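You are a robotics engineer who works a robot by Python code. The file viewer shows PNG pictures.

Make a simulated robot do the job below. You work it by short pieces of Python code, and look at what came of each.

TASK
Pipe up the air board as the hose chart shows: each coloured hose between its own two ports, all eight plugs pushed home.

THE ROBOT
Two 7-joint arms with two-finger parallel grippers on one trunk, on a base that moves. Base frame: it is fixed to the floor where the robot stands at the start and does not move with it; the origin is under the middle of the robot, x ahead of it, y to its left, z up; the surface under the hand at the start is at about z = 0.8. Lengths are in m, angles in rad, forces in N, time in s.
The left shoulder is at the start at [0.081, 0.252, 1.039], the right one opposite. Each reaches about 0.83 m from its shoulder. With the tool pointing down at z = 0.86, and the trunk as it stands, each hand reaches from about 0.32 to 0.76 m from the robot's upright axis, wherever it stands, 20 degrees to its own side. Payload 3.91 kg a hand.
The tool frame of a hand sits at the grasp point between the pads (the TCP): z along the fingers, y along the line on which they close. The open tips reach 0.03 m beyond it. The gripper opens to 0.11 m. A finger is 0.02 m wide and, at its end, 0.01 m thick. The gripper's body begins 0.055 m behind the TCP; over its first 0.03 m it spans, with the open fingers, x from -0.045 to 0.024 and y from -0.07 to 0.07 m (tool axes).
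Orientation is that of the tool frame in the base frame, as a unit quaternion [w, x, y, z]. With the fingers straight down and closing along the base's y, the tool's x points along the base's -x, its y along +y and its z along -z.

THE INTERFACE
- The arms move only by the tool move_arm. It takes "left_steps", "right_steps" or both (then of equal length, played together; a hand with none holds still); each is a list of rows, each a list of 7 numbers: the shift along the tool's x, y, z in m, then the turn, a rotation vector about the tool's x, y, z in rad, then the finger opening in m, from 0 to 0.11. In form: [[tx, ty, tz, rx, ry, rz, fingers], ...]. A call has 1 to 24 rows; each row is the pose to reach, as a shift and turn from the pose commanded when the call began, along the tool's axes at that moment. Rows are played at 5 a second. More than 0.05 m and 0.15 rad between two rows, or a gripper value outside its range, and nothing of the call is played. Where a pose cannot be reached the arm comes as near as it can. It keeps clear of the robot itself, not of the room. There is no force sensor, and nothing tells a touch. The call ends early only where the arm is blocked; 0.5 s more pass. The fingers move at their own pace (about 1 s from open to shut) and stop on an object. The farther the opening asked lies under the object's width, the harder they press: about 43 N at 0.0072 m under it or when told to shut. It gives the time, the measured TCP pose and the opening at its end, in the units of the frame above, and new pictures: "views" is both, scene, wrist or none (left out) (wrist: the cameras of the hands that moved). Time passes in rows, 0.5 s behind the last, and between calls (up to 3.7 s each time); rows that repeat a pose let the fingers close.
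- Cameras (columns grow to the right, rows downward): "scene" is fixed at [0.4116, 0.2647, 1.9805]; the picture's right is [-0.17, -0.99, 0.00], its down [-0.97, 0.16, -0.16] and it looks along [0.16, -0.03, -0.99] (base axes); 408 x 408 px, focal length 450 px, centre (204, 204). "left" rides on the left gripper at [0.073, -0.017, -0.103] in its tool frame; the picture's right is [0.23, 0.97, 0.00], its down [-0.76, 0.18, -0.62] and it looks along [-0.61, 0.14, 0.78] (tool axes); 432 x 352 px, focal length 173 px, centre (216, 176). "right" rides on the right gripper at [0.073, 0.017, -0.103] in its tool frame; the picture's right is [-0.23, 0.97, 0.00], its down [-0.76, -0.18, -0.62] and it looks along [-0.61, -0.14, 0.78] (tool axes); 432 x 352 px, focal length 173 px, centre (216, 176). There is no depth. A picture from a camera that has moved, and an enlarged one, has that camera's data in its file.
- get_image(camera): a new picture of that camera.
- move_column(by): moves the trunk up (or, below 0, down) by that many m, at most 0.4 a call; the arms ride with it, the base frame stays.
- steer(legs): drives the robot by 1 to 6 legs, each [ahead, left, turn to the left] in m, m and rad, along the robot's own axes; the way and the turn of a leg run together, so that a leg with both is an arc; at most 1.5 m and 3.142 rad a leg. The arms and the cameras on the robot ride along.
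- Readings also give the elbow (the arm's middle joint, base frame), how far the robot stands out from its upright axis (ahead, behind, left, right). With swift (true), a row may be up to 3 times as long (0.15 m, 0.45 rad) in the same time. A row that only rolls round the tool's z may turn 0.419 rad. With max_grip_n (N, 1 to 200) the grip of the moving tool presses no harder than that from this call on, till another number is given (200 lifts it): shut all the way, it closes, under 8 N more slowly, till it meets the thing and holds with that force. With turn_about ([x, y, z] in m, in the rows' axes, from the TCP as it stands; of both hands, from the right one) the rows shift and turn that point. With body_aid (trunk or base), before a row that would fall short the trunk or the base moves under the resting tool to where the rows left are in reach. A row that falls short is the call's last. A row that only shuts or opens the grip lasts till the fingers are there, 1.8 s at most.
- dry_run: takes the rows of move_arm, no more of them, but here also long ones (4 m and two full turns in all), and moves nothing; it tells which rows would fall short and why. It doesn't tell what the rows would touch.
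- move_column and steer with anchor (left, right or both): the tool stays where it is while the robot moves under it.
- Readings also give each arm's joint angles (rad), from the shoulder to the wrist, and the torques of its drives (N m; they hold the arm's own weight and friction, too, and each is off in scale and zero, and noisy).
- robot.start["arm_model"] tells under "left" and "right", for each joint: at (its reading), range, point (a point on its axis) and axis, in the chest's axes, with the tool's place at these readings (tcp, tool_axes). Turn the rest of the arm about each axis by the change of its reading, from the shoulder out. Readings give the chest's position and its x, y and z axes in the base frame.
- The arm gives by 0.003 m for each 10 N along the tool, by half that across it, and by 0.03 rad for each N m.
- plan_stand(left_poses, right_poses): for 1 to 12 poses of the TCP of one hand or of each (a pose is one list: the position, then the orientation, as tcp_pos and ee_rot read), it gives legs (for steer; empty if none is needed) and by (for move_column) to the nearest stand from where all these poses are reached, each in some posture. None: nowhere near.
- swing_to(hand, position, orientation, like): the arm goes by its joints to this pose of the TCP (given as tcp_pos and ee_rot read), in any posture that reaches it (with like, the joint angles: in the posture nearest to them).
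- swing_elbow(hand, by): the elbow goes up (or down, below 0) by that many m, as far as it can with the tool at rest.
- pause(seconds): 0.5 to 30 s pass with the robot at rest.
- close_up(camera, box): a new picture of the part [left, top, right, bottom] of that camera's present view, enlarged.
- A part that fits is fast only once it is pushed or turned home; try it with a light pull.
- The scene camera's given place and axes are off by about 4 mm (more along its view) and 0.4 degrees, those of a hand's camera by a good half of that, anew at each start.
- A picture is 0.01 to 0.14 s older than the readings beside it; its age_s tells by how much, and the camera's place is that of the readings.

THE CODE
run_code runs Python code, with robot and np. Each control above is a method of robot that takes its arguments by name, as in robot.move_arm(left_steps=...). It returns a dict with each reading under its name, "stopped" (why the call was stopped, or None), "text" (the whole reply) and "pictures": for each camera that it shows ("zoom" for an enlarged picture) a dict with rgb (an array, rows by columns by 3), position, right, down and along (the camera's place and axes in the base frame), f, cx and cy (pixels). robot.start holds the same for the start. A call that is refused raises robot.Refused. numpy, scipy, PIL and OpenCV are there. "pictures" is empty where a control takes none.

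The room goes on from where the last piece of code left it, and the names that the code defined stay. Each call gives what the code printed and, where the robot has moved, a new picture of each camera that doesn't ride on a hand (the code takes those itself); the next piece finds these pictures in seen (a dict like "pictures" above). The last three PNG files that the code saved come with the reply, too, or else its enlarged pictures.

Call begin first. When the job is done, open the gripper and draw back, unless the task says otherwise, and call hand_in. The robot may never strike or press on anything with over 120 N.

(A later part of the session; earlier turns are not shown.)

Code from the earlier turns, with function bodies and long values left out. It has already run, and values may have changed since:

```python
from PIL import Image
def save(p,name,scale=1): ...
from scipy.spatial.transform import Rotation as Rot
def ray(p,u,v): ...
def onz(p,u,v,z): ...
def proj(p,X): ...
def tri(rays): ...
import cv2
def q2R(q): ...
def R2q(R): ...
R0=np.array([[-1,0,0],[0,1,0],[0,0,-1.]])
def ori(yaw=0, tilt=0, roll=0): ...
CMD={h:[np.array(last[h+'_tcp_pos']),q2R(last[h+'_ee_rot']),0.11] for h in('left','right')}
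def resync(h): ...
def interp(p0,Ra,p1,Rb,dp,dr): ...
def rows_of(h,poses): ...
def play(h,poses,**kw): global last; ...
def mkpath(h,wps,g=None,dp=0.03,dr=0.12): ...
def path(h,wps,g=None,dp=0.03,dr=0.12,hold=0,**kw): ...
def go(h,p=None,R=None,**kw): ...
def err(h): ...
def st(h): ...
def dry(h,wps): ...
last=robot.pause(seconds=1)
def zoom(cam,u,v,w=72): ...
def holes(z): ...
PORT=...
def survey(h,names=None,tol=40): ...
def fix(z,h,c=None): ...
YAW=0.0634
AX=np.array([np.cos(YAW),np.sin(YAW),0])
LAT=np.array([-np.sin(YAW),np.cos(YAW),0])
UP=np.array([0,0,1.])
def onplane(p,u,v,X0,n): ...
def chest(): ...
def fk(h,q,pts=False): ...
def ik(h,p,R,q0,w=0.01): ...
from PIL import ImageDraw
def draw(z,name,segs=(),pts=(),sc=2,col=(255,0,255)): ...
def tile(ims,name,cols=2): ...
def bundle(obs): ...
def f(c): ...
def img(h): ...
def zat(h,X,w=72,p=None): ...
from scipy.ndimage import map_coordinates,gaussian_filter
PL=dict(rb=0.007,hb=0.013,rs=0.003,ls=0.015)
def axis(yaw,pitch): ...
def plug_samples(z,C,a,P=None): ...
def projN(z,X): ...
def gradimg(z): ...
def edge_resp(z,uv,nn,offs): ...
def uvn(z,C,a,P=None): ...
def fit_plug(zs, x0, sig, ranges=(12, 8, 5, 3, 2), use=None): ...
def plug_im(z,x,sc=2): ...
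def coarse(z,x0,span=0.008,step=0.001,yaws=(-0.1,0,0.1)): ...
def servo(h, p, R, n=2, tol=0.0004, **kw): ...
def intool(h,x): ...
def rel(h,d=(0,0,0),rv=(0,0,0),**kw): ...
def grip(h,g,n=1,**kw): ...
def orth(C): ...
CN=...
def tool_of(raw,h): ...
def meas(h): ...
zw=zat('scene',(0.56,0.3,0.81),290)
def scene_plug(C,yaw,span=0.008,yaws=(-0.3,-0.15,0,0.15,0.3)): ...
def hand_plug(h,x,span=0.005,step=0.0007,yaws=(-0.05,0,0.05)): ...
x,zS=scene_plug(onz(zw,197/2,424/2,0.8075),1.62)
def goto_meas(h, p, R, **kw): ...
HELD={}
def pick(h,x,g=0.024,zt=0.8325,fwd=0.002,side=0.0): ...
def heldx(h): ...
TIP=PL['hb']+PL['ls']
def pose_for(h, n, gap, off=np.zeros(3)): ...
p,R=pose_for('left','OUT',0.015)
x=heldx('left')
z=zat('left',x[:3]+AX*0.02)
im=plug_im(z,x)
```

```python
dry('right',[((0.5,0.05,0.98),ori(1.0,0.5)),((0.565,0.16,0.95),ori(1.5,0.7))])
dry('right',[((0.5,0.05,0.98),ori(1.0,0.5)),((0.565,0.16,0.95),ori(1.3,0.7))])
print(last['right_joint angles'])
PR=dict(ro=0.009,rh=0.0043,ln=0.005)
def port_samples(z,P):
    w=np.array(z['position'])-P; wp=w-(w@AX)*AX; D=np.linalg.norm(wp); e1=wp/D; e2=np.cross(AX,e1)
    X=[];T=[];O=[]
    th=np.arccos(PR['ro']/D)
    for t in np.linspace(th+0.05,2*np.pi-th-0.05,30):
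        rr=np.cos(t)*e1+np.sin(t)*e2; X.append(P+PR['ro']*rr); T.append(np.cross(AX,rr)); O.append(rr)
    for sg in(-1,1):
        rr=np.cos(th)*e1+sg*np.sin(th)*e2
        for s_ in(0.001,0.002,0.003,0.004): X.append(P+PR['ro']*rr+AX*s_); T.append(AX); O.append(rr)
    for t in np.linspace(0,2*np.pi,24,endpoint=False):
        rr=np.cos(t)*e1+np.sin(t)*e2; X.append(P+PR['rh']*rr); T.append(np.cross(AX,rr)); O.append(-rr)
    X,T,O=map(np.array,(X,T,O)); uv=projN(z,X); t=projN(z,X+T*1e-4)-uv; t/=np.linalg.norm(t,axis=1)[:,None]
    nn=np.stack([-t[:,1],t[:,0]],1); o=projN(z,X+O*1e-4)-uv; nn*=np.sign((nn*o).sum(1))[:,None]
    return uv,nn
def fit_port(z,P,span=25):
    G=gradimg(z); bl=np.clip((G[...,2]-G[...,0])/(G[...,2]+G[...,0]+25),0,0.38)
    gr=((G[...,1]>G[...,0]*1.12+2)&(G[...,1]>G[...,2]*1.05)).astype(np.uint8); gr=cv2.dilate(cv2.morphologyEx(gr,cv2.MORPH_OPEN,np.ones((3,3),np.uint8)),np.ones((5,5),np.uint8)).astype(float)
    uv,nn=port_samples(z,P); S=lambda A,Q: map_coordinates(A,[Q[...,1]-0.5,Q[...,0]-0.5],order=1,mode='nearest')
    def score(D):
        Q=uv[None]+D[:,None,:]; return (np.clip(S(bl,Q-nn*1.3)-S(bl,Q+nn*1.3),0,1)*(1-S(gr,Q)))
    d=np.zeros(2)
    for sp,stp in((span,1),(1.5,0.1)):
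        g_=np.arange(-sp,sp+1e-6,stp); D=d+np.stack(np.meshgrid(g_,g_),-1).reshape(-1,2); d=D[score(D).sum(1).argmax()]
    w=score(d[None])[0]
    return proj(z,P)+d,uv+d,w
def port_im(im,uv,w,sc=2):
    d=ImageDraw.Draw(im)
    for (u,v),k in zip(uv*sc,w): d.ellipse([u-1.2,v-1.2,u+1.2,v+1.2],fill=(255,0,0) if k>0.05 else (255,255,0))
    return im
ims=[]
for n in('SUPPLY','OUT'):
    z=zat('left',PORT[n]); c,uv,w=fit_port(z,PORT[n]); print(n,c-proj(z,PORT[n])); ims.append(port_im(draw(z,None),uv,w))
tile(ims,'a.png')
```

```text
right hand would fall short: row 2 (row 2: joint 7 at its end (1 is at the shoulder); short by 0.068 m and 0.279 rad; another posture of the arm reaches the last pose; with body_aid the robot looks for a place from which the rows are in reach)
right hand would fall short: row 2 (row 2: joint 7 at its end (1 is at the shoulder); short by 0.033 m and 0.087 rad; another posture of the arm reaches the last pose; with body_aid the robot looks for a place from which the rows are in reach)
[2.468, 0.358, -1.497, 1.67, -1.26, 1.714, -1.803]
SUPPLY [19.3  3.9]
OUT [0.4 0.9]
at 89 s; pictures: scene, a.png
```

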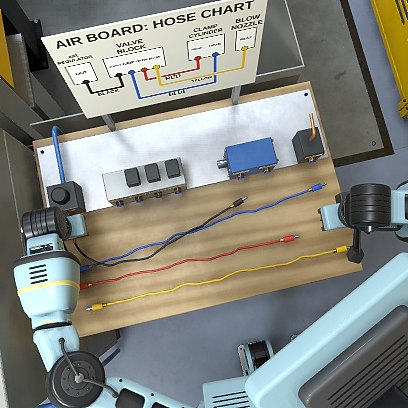

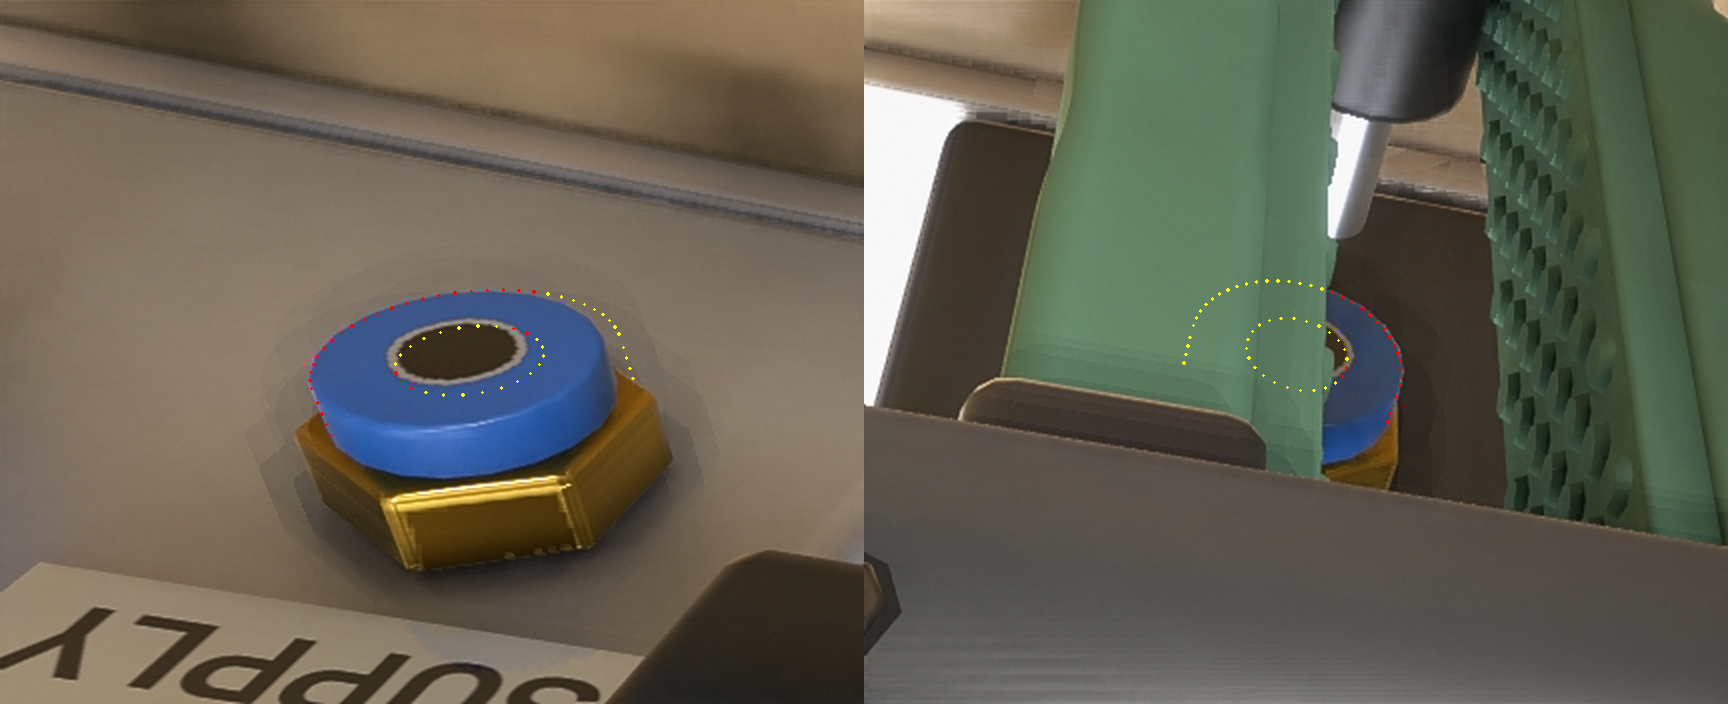

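```python
PR.update(ro=0.0084,rh=0.004)
wp=[((0.5,0.05,0.98),ori(0.8,0.5)),((0.59,0.14,0.975),ori(1.05,0.85))]
dry('right',wp)
ok=path('right',wp,g=0.004,hold=3); st('right')
x=heldx('left')
zR=zat('right',PORT['OUT']-AX*0.01); c,uv,w=fit_port(zR,PORT['OUT'],10); print(c-proj(zR,PORT['OUT']))
im=port_im(plug_im(zR,x),uv,w); tile([im,draw(img('right'),None)],'a.png')
```

```text
every row is in reach
right t 92.7 p [0.59   0.1379 0.9758] err mm [ 0.1 -2.1  0.7] rot [ 0.0013 -0.0037  0.0067] g 0.0048 q [2.194, 0.148, -1.422, 1.456, -1.798, 0.908, -2.82] elb [0.4158, -0.2736, 1.0523]
[-2.1  1.7]
at 93 s; pictures: scene, a.png
```

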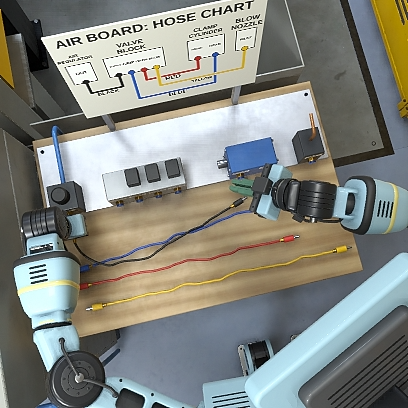

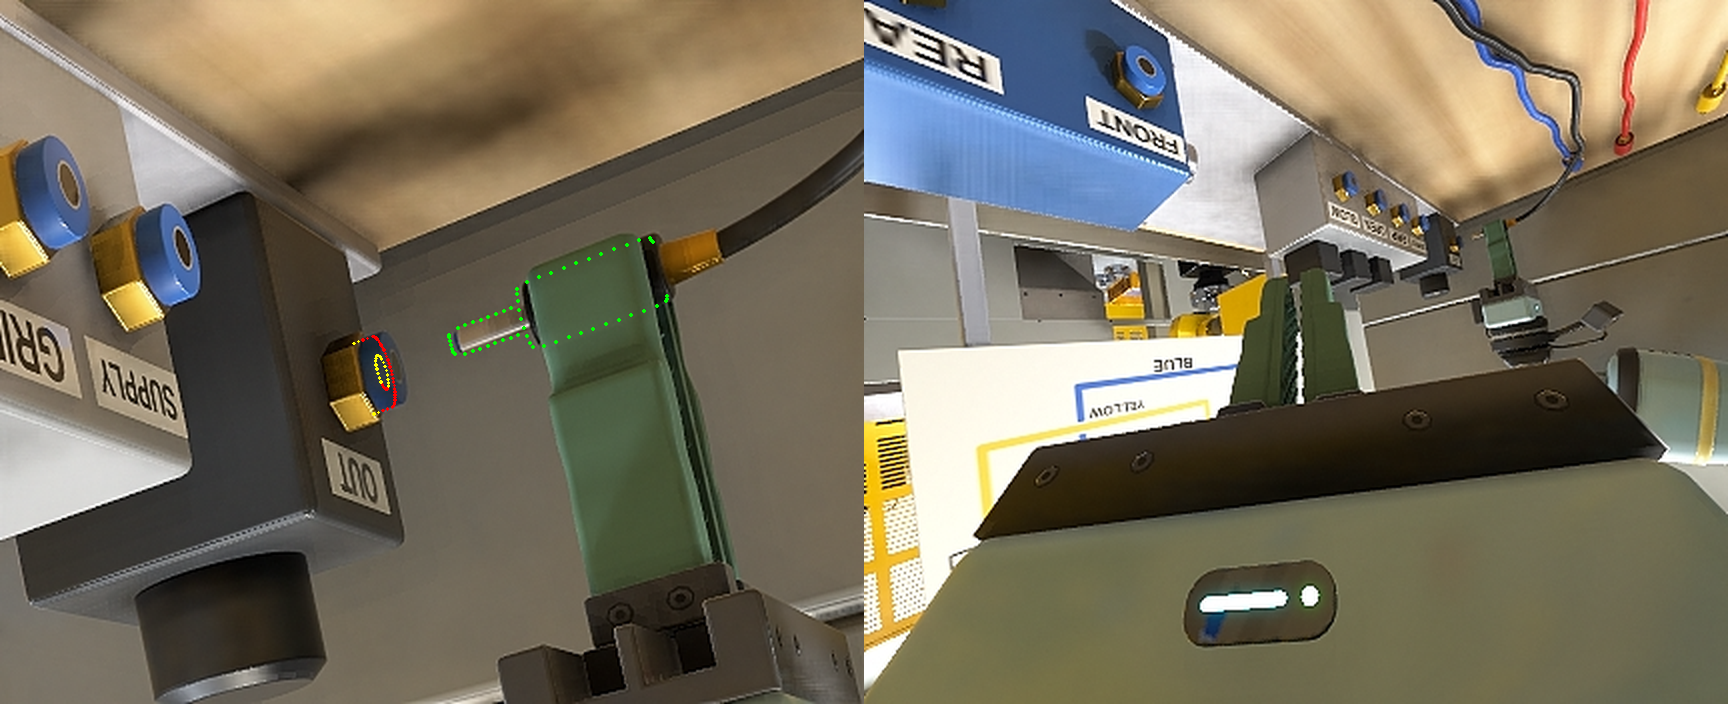

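```python
def rect(z,P,e1,e2,s1=(-0.05,0.02),s2=(-0.016,0.016),k=12000,grid=True):
    a=np.arange(s1[0],s1[1],1/k); b=np.arange(s2[1],s2[0],-1/k)
    X=P+a[None,:,None]*e1+b[:,None,None]*e2; uv=projN(z,X.reshape(-1,3)).reshape(len(b),len(a),2).astype(np.float32)-0.5
    o=cv2.remap(np.asarray(z['rgb']).astype(np.uint8),uv[...,0],uv[...,1],cv2.INTER_CUBIC)
    o=(255*(o/255.)**0.75).astype(np.uint8); im=Image.fromarray(o); d=ImageDraw.Draw(im)
    if grid:
        for v in(-0.0084,-0.003,0,0.003,0.0084):
            y=(s2[1]-v)*k
            for xx in range(0,im.width,12): d.line([xx,y,xx+2,y],fill=(255,255,0) if v==0 else (255,0,255))
        for yy in range(0,im.height,12): d.line([-s1[0]*k,yy,-s1[0]*k,yy+2],fill=(255,255,0))
    return im
def own_offset(h,n):
    # stem tip relative to the port, from the holding hand's camera
    x=heldx(h); z=zat(h,x[:3]+AX*0.012)
    x=fit_plug([z],x,[0.001,0.0002,0.00001,0.003,0.0001],ranges=(4,3,2))
    tip=x[:3]+axis(*x[3:])*TIP
    c,uv,w=fit_port(z,PORT[n],16)
    Pm=onplane(z,c[0],c[1],PORT[n],AX)
    d0=tip-PORT[n]; d=tip-Pm
    print(n,'by pose (ax,lat,up) mm',(np.array([d0@AX,d0@LAT,d0@UP])*1000).round(1),'by picture',(np.array([d@AX,d@LAT,d@UP])*1000).round(1),'pts',int((w>0.05).sum()),'held',intool(h,x)[0]*1000)
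    return np.array([d@AX,d@LAT,d@UP]),port_im(plug_im(z,x),uv,w),z
def nudge(h,ax=0,lat=0,up=0,**kw):
    kw.setdefault('hold',2); return go(h,CMD[h][0]+AX*ax+LAT*lat+UP*up,**kw)
d,im,z=own_offset('left','OUT')
nudge('left',0.010,dp=0.005,hold=3)
d,im,z=own_offset('left','OUT'); im.save('a.png')
zR=zat('right',PORT['OUT']-AX*0.01)
tile([rect(zR,PORT['OUT'],AX,UP),rect(z,PORT['OUT'],AX,LAT)],'b.png',1)
```

```text
OUT by pose (ax,lat,up) mm [-14.5  -0.7   0.1] by picture [-14.5  -1.3   0.1] pts 20 held [ 0.0098 -0.1887 24.1195]
OUT by pose (ax,lat,up) mm [-3.7  0.3  0.4] by picture [-3.7 -0.1 -1.1] pts 18 held [ 0.0284 -0.1466 24.1248]
at 95 s; pictures: scene, a.png, b.png
```

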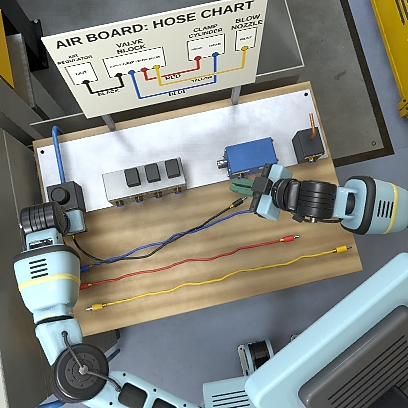

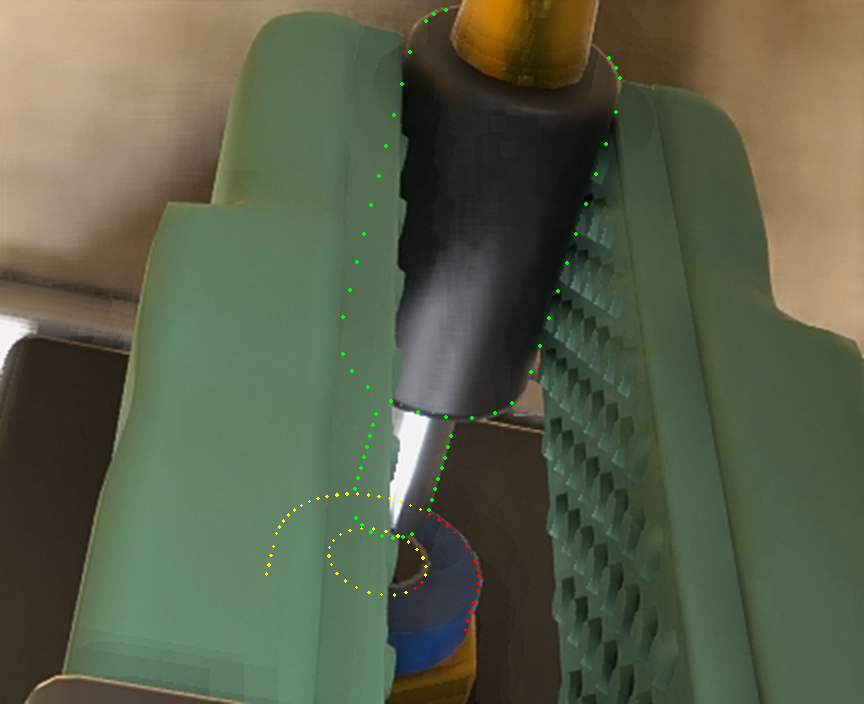

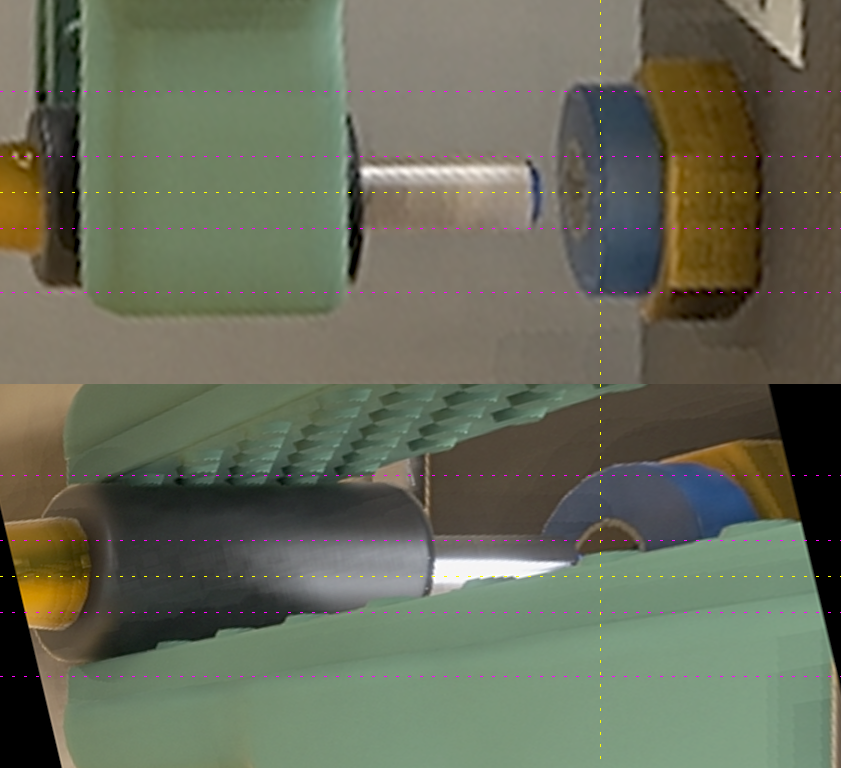

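```python
def lag(h):
    e=err(h)[0]; return np.array([e@AX,e@LAT,e@UP]).round(1)
def side(n,cam='right'): return rect(zat(cam,PORT[n]-AX*0.01),PORT[n],AX,UP)
def slip(h):
    x=heldx(h); z=zat(h,x[:3]+AX*0.006); x2=fit_plug([z],x,[0.002,0.0002,0.00001,0.003,0.0001],ranges=(10,6,3,2),use=[('body','rear','front')])
    return (intool(h,x2)[0]-HELD[h][0])*1000,z,x2
def gapnow(h,n):
    x=heldx(h); d=x[:3]+axis(*x[3:])*TIP-PORT[n]; return (np.array([d@AX,d@LAT,d@UP])*1000).round(1)
print(lag('left'))
nudge('left',0.0,0,0.0004,hold=0)
nudge('left',0.009,dp=0.002,hold=2); print(lag('left'),gapnow('left','OUT'),last['left_joint torques']); ims=[side('OUT')]
s_,z,x2=slip('left'); print('slip',s_); plug_im(z,x2).save('a.png'); tile(ims,'b.png',1)
```

```text
[1.3 0.2 0.3]
[-1.1  0.8  1.1] [2.9 0.8 1.4] [13.9, 9.88, 8.73, -3.87, 0.18, 0.31, -0.07]
slip [ 0.1239  0.0499 -0.0004]
at 96 s; pictures: scene, a.png, b.png
```

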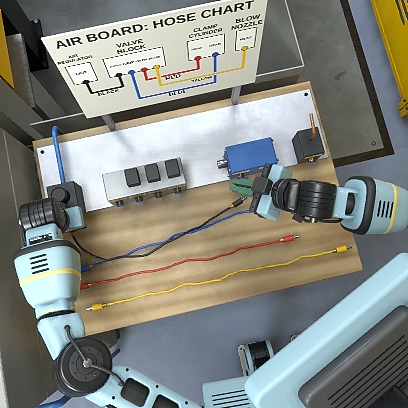

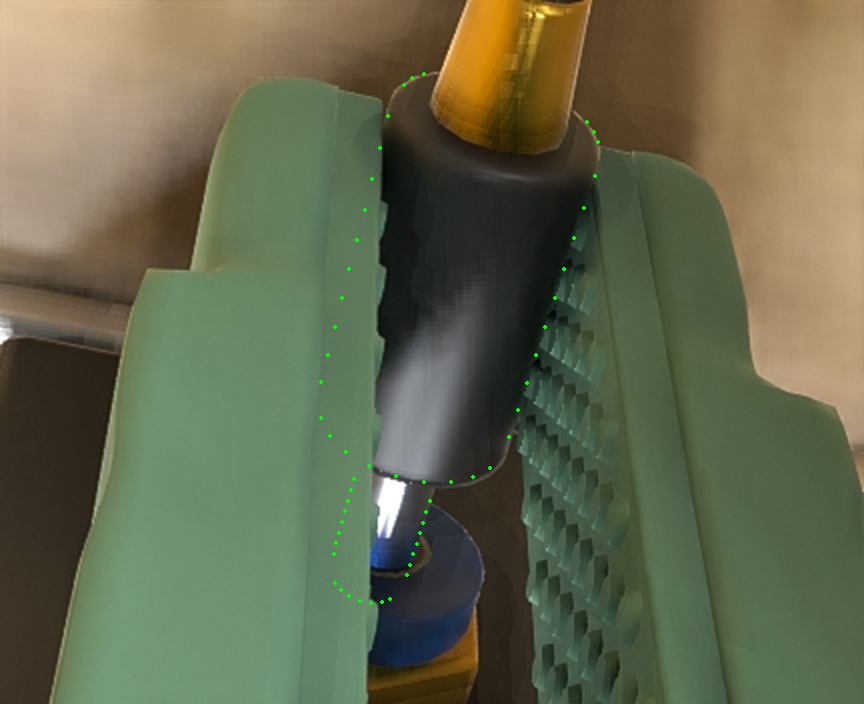

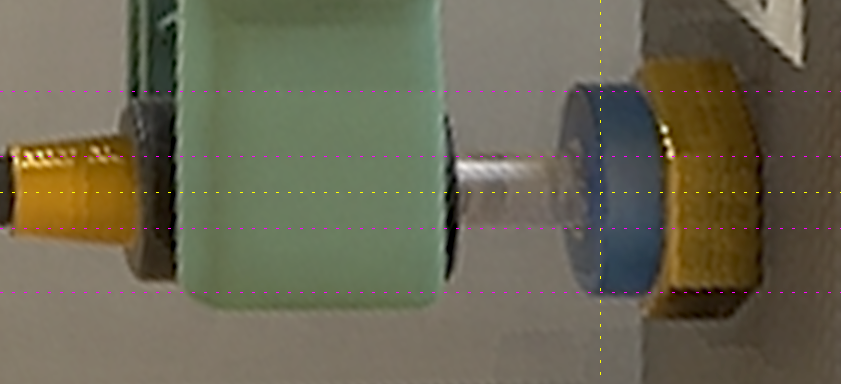

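```python
def jac(h):
    q=np.array(last[h+'_joint angles']); p0,Ra=fk(h,q); J=np.zeros((6,7))
    for i in range(7):
        dq=q.copy(); dq[i]+=1e-5; p1,Rb=fk(h,dq); J[:3,i]=(p1-p0)/1e-5; J[3:,i]=Rot.from_matrix(Rb@Ra.T).as_rotvec()/1e-5
    return J
def force(h,t0):
    dt=np.array(last[h+'_joint torques'])-t0; F=np.linalg.lstsq(jac(h)[:3].T,dt,rcond=None)[0]; return np.array([F@AX,F@LAT,F@UP]).round(1)
t0=np.array(last['left_joint torques']); ims=[]
for s_ in(0.004,0.004,0.003):
    nudge('left',s_,dp=0.002,hold=2); print('lag',lag('left'),'depth',gapnow('left','OUT'),'F',force('left',t0),'slip',slip('left')[0]); ims.append(side('OUT'))
tile(ims,'b.png',1)
```

```text
lag [-1.   0.4  0. ] depth [6.9 0.4 0.4] F [-0.  -0.  -0.3] slip [ 0.1108  0.0595 -0.0004]
lag [-2.3  0.7  0.3] depth [9.6 0.6 0.6] F [1.9 2.5 0.4] slip [0.1669 0.0411 0.    ]
lag [-4.5  0.1 -0. ] depth [10.3 -0.1  0.1] F [6.4 2.6 0.4] slip [0.0934 0.0662 0.0004]
at 99 s; pictures: scene, b.png
```

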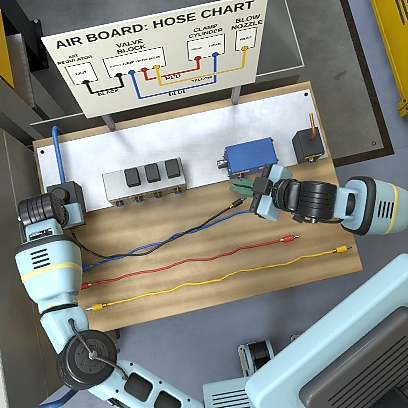

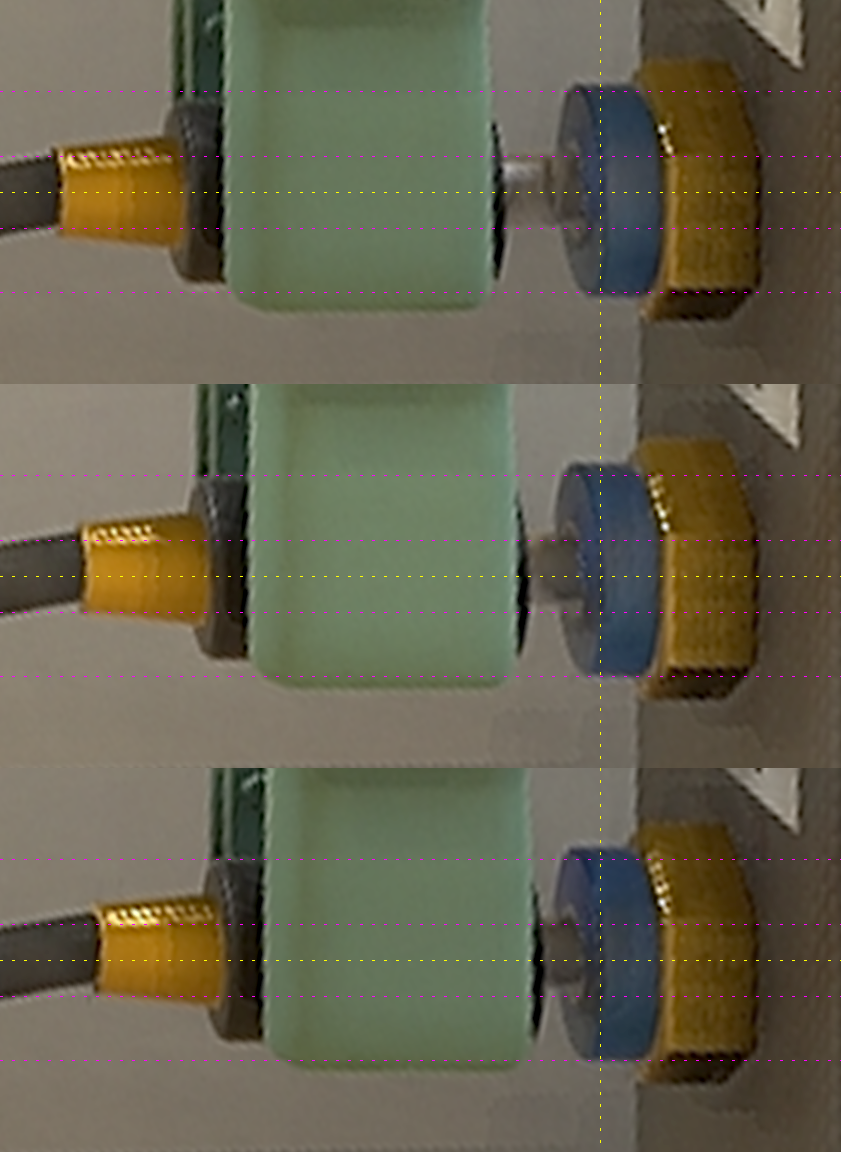

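```python
ims=[]
for s_ in(0.003,0.003,0.003):
    nudge('left',s_,dp=0.002,hold=2); F=force('left',t0); print('lag',lag('left'),'depth',gapnow('left','OUT'),'F',F,'slip',slip('left')[0]); ims.append(side('OUT'))
    if F[0]>25: break
tile(ims,'b.png',1); s_,z,x2=slip('left'); plug_im(z,x2).save('a.png')
```

```text
lag [-3.8  0.6  0.6] depth [14.   0.5  0.8] F [5.6 0.9 0.2] slip [0.1212 0.0703 0.0004]
lag [-5.8  0.5  0.1] depth [14.9  0.4  0.1] F [8.3 2.2 0.9] slip [0.0899 0.0549 0.0007]
lag [-8.8  1.3  0.1] depth [14.7  1.1 -0. ] F [16.4  4.5  0.5] slip [0.1222 0.0472 0.0017]
at 102 s; pictures: scene, b.png, a.png
```

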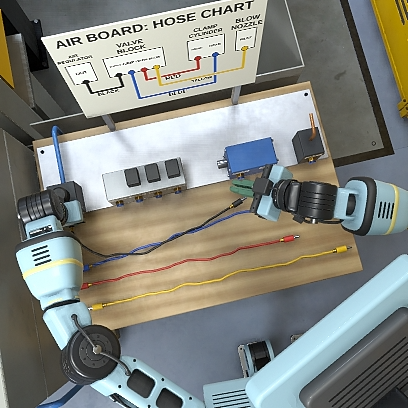

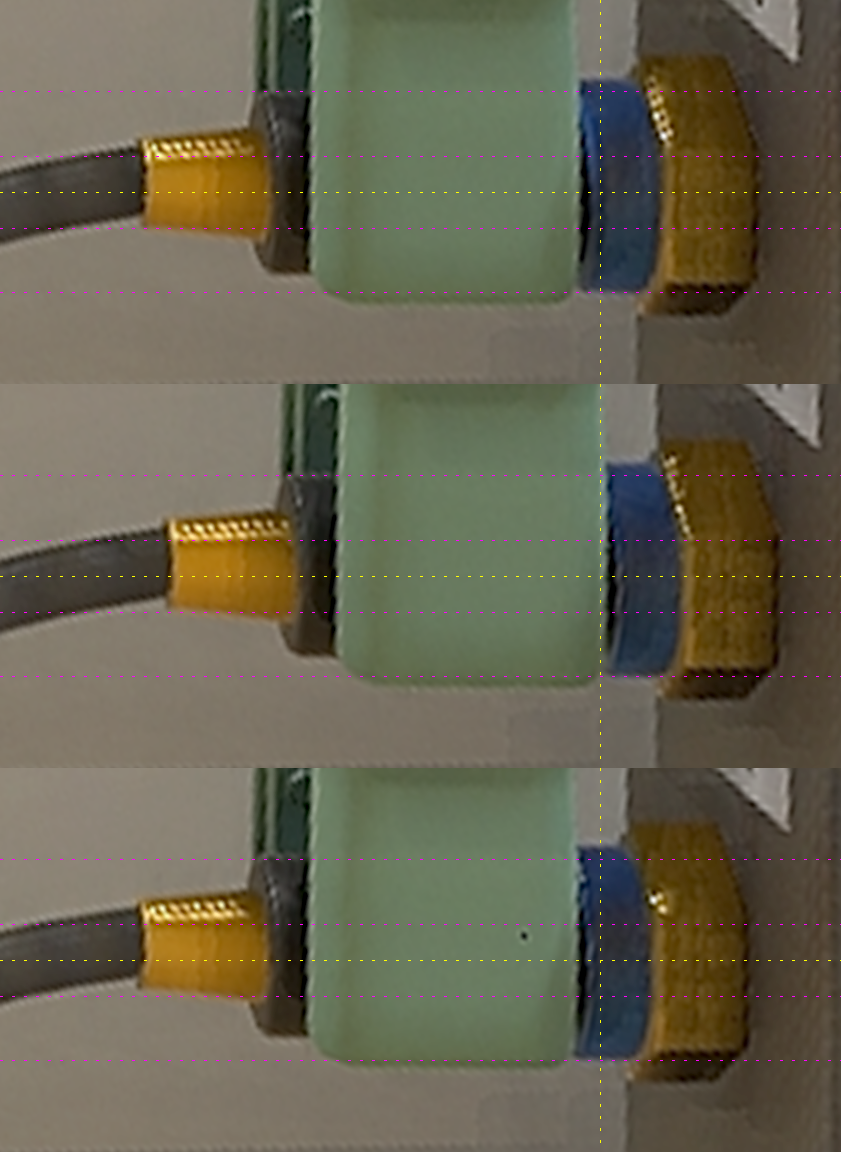

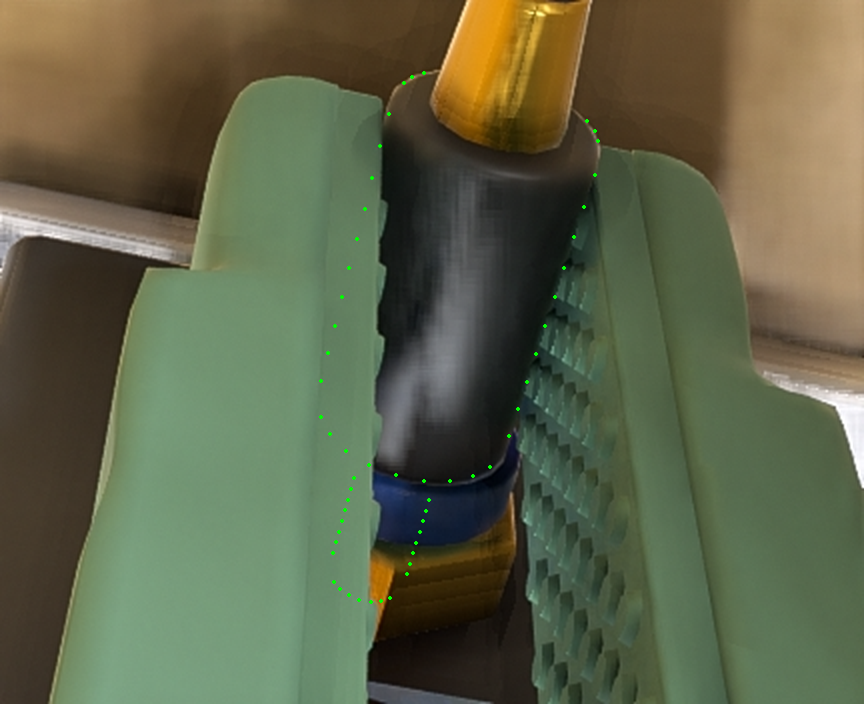

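```python
ims=[]
nudge('left',-0.008,dp=0.003,hold=2); print('lag',lag('left'),'depth',gapnow('left','OUT'),'F',force('left',t0)); ims.append(side('OUT'))
nudge('left',-0.004,dp=0.002,hold=2); print('lag',lag('left'),'depth',gapnow('left','OUT'),'F',force('left',t0)); ims.append(side('OUT'))
tile(ims,'b.png',1)
```

```text
lag [-0.8  0.9  0.1] depth [15.3  0.9  0.5] F [-1.  -0.3  0.2]
lag [1.7 1.3 0.2] depth [13.9  1.3  0.9] F [-11.9  -0.7   0.6]
at 104 s; pictures: scene, b.png
```

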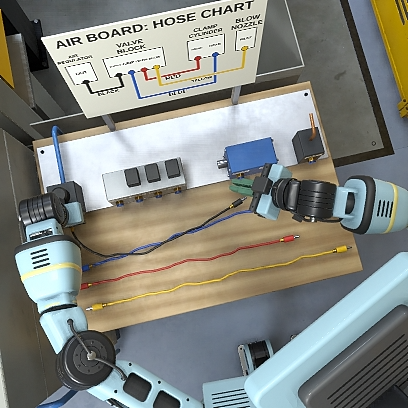

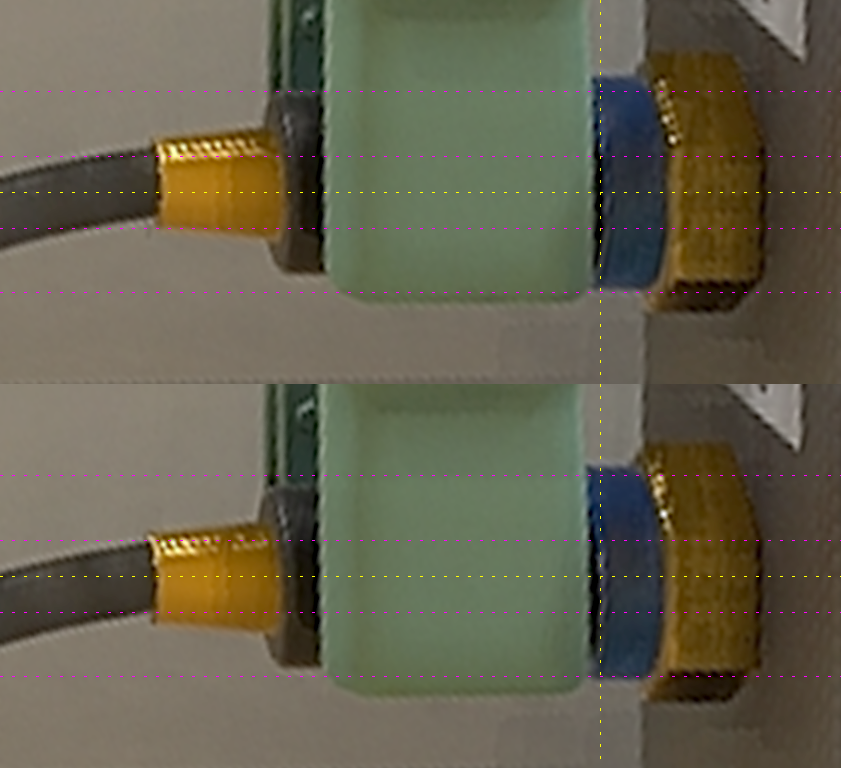

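```python
nudge('left',0.004,dp=0.002,hold=1); print('lag',lag('left'),'F',force('left',t0))
grip('left',0.026); nudge('left',-0.003,0,0.012,dp=0.006,hold=0); nudge('left',-0.02,-0.02,0.05,dp=0.02,hold=1)
im=side('OUT'); im.save('b.png')
path('right',[((0.52,0.03,1.0),ori(0.7,0.5)),((0.45,-0.15,1.02),ori(0))])
go('left',(0.5,0.47,0.98),ori(0),hold=1); st('left')
zw=zat('scene',(0.52,0.3,0.81),290); save(zw,'c.png',2)
x,zS=scene_plug(onz(zw,572/2,313/2,0.8075),-1.15,0.012); print(x); plug_im(zS,x).save('a.png')
dry('left',[((0.54,0.3,0.95),ori(-0.6)),((x[0],x[1],0.9),ori(x[3])),((x[0],x[1],0.8325),ori(x[3]))])
```

```text
lag [-0.8 -1.1 -0.3] F [-5.   1.1  0.4]
left t 111.5 p [0.4994 0.4692 0.9783] err mm [-0.6 -0.8 -1.7] rot [ 0.0076 -0.003   0.005 ] g 0.0264 q [-0.035, 2.047, 0.679, 1.606, 1.946, -1.557, 0.328] elb [0.1989, 0.5388, 1.161]
[ 0.5819  0.1379  0.8075 -1.1777 -0.    ]
left hand would fall short: row 2, 3 (row 2: joint 2 at its end (1 is at the shoulder); short by 0.041 m and 0.14 rad; another posture of the arm reaches the last pose; with body_aid the robot looks for a place from which the rows are in reach)
at 112 s; pictures: scene, b.png, c.png, a.png
```

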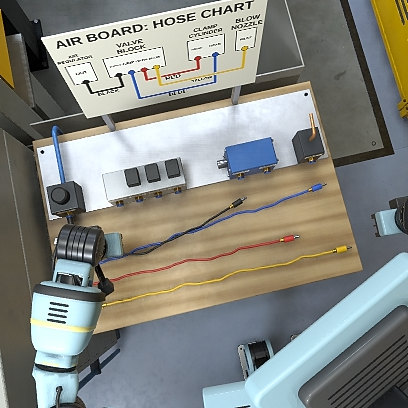

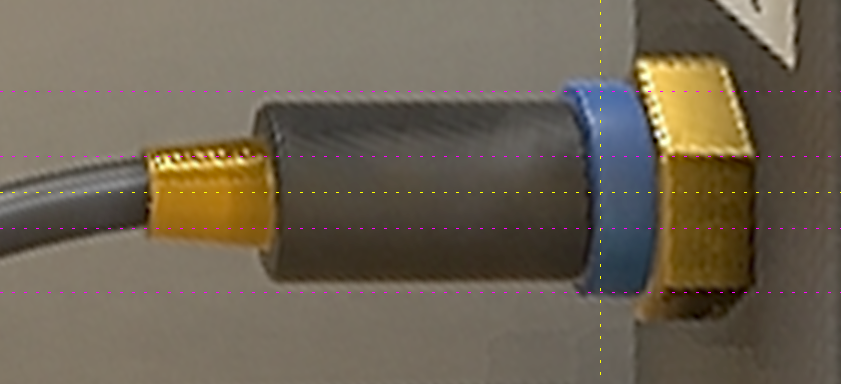

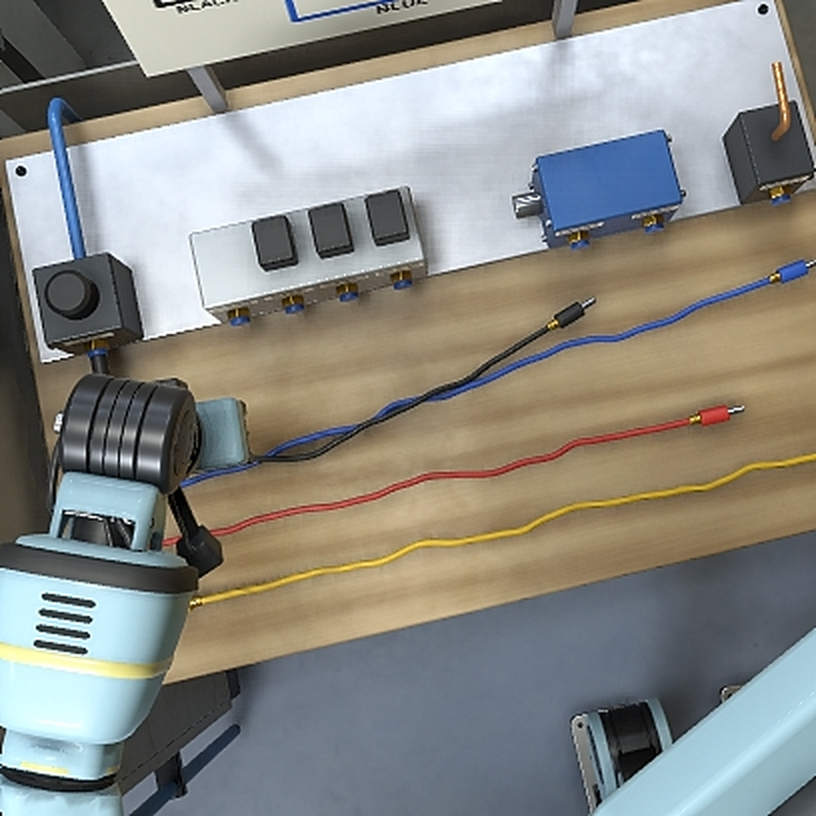

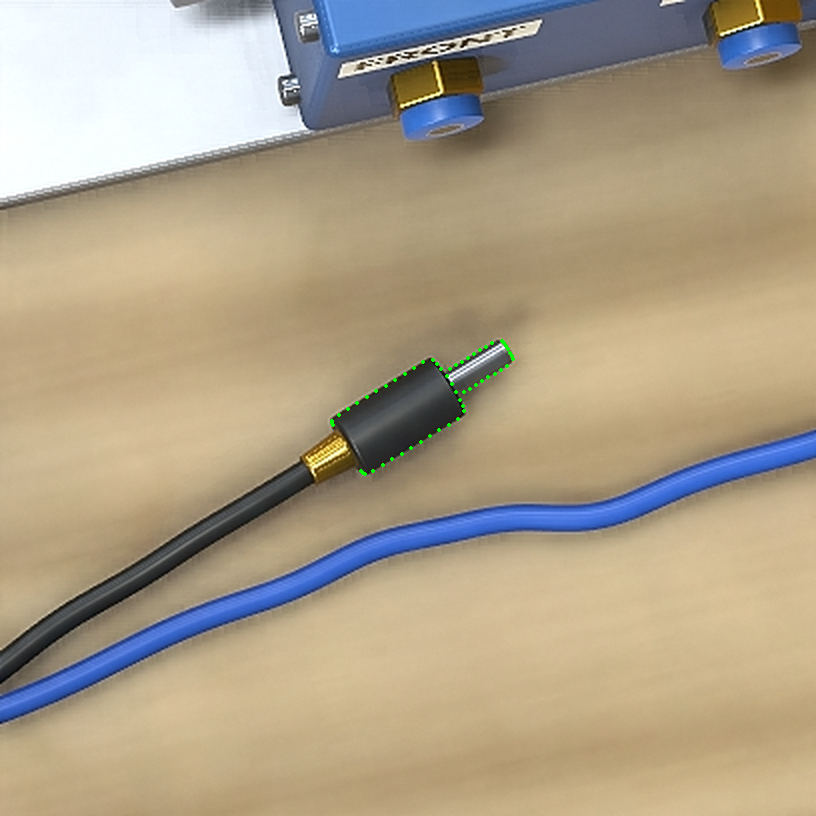

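```python
go('right',(0.45,-0.06,1.02),ori(0)); print(last['stands out'],last['right_elbow'])
def base(dx,dy):
    global last
    last=robot.steer(legs=[[dx,dy,0.0]]); print('base',last['stopped'],last['robot x, y, heading'],last['stands out'])
    last=robot.pause(seconds=0.6)
    for h in('left','right'): resync(h)
base(0,-0.09)
xb=x.copy()
dry('left',[((0.54,0.28,0.95),ori(-0.6)),((x[0],x[1],0.9),ori(x[3])),((x[0],x[1],0.8325),ori(x[3])),((0.54,0.3,0.875),ori(-0.5)),((0.6,0.435,0.875),ori(YAW))])
p=img('left')
for n in('SUPPLY','GRIP','OPEN'):
    z=zat('left',PORT[n]); print(n,proj(z,PORT[n]),holes(z))
save(p,'a.png',2)
```

```text
[0.546, 0.316, 0.612, 0.416] [0.3785, -0.3537, 1.1525]
base None [-0.0007, -0.0898, 0.002] [0.546, 0.316, 0.612, 0.416]
every row is in reach
SUPPLY [215.7966 175.9929] [(48.63689041137695, 155.68795776367188, 29.968639373779297, 19.635940551757812)]
GRIP [216.257 175.929] [(215.54754638671875, 177.1029052734375, 30.22039031982422, 19.371389389038086)]
OPEN [216.2707 176.1244] [(387.5779724121094, 199.30552673339844, 30.100831985473633, 19.62093162536621), (35.497501373291016, 153.95184326171875, 33.59465789794922, 19.559993743896484)]
at 115 s; pictures: scene, a.png
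```

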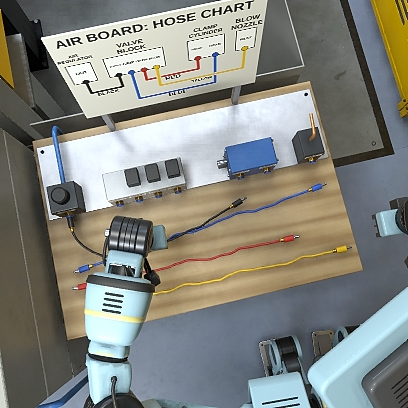

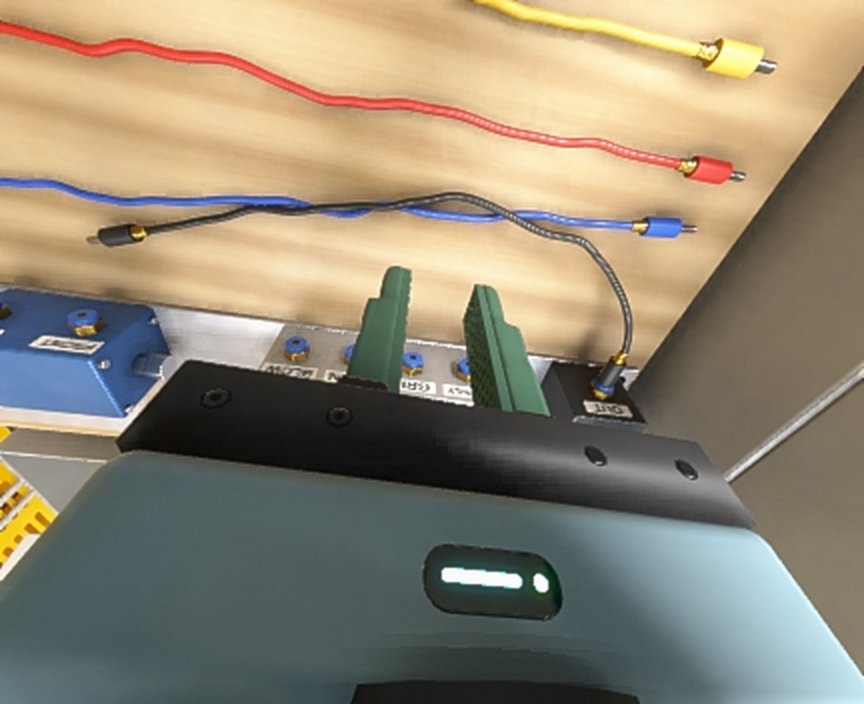

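```python
x=xb.copy()
path('left',[((0.54,0.28,0.95),ori(-0.6)),((x[0],x[1],0.9),ori(x[3]))],g=0.024,hold=3); st('left')
x,z=hand_plug('left',x); print(x); plug_im(z,x).save('b.png')
assert np.linalg.norm(x[:3]-xb[:3])<0.005
x=pick('left',x,g=0.023)
go('left',CMD['left'][0]+np.array([-0.005,0.01,0.043]),dp=0.012,hold=2)
s_,z,x2=slip('left'); print(s_); plug_im(z,x2).save('c.png')
```

```text
left t 118.1 p [0.5812 0.1391 0.8993] err mm [-0.8  1.2 -0.7] rot [ 0.0048 -0.0042  0.0011] g 0.0243 q [-0.548, 2.524, 1.056, 1.538, 1.936, -1.347, -0.389] elb [0.3474, 0.3324, 1.1485]
[ 0.5822  0.1381  0.8075 -1.1842 -0.    ]
mid [ 0.5817  0.1384  0.8075 -1.1849 -0.    ] (array([-0.0011, -0.0011,  0.0463]), array([-1.    ,  0.0004, -0.0027]))
low [ 0.5818  0.1388  0.8075 -1.1783 -0.    ] (array([-0.0009, -0.0002,  0.0281]), array([-1.    ,  0.0057,  0.0022])) [0.5817 0.1398 0.8356]
width 0.0134
held (array([ 0.0003, -0.0007,  0.0234]), array([-1.    , -0.0055,  0.0015]))
[ 0.7453 -1.0592 -0.0016]
at 123 s; pictures: scene, b.png, a.png, c.png
```

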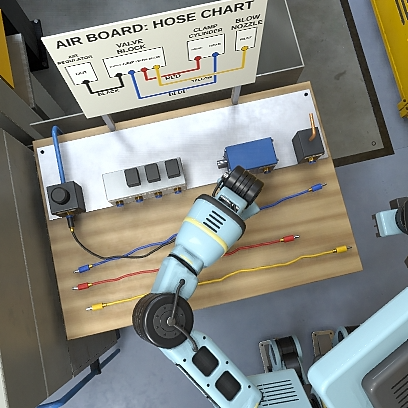

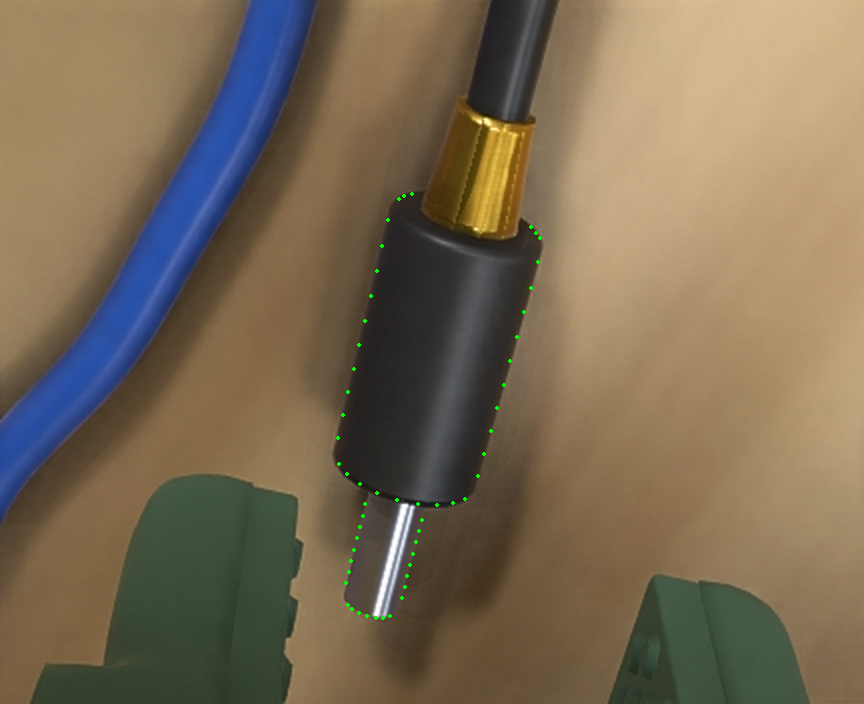

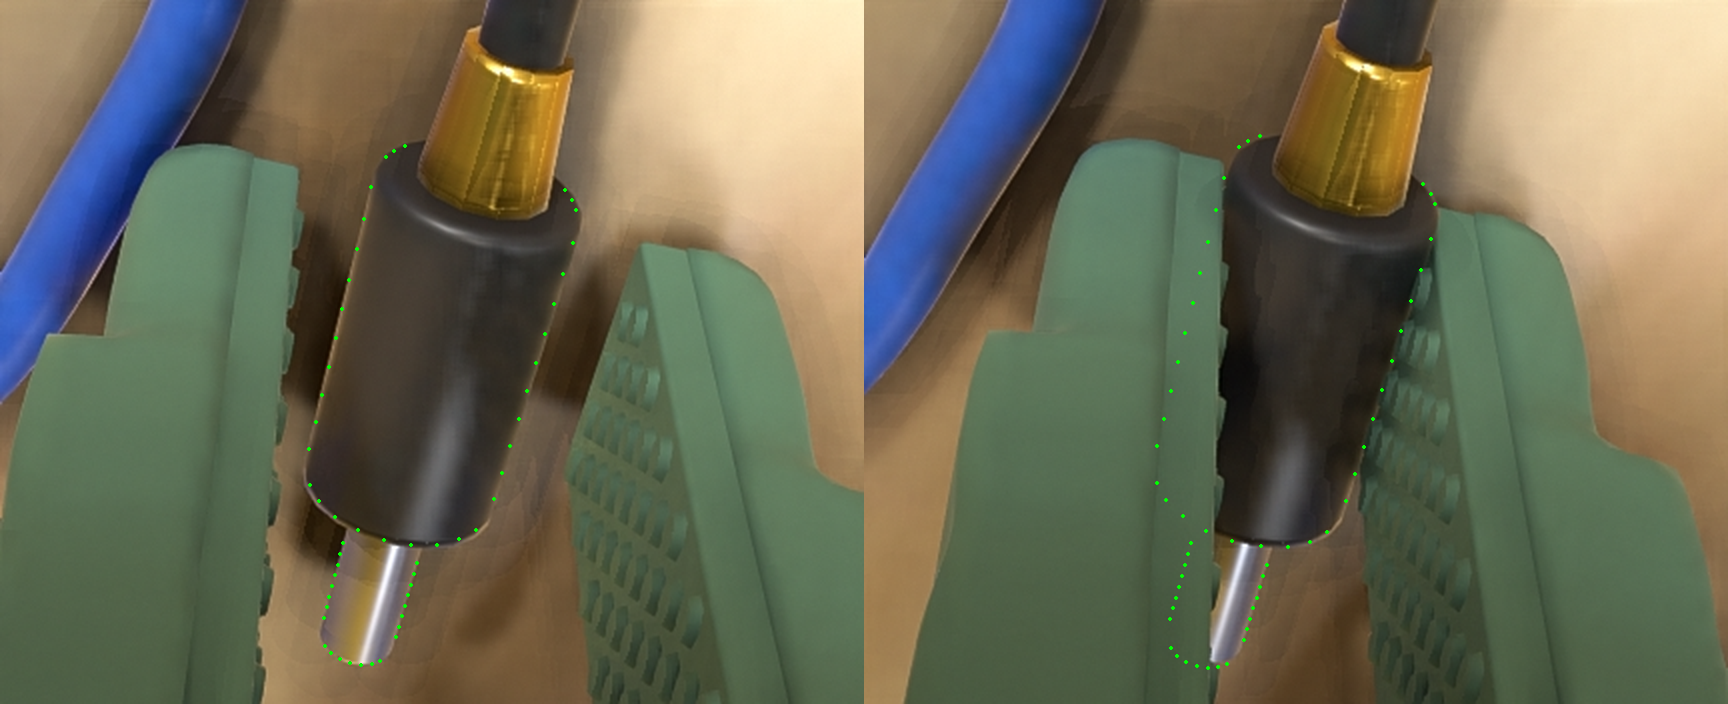

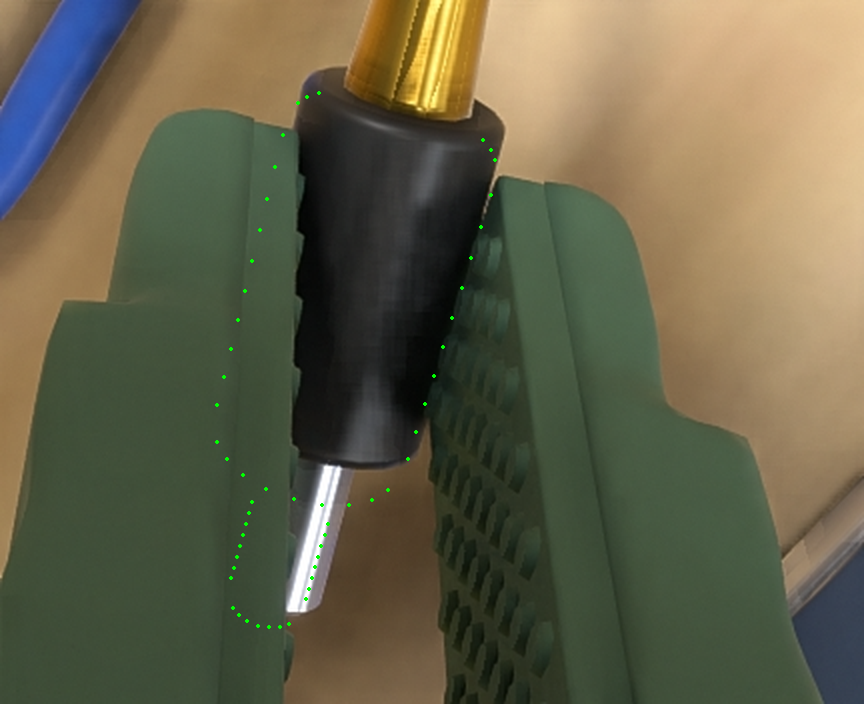

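```python
last=robot.pause(seconds=1.0); st('left'); print(last['chest position'],last['trunk travel left (down, up)'])
def toolview(h,Xt=(-0.008,0,0.024)):
    # zoom whose camera data is expressed in a world where the tool sits at origin with R0
    o,C=CN[h]; base_=dict(position=R0@o,right=(R0@C)[:,0],down=(R0@C)[:,1],along=(R0@C)[:,2],f=173.2,cx=216.,cy=176.)
    u,v=proj(fix(base_,h),R0@np.array(Xt)); raw=zoom(h,u,v); zt=dict(raw); zt.update({k:base_[k] for k in('position','right','down','along')})
    return fix(zt,h),raw
def held_fit(h,sig=(0.002,0.0002,0.00001,0.003,0.0001),use=None,ranges=(12,8,5,3,2)):
    zt,raw=toolview(h); c,a=HELD[h]; a=R0@a
    x=np.array([*(R0@c),np.arctan2(a[1],a[0]),np.arcsin(a[2])])
    x=fit_plug([zt],x,sig,ranges=ranges,use=use)
    return (R0.T@x[:3],R0.T@axis(*x[3:])),plug_im(zt,x)
def slip(h):
    (c,a),im=held_fit(h,use=[('body','rear','front')]); return (c-HELD[h][0])*1000,im,c
HELD['left'][0][1]=-0.0002
r1,im1=held_fit('left'); r2,im2=held_fit('left',(0.003,0.0002,0.002,0.003,0.05)); print(r1,r2)
tile([im1,im2],'a.png')
```

```text
left t 123.9 p [0.5773 0.1493 0.8739] err mm [ 1.8  0.1 -1.5] rot [0.0042 0.0006 0.0005] g 0.0132 q [-0.614, 2.473, 1.096, 1.573, 1.866, -1.337, -0.384] elb [0.3428, 0.3473, 1.124]
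[0.0641, -0.0902, 1.0486] [-0.299, 0.215]
(array([ 0.0029, -0.0006,  0.0234]), array([-1.    , -0.0052,  0.0015])) (array([ 0.0013, -0.0003,  0.0253]), array([-1.    , -0.0058,  0.0054]))
at 124 s; pictures: scene, a.png
```

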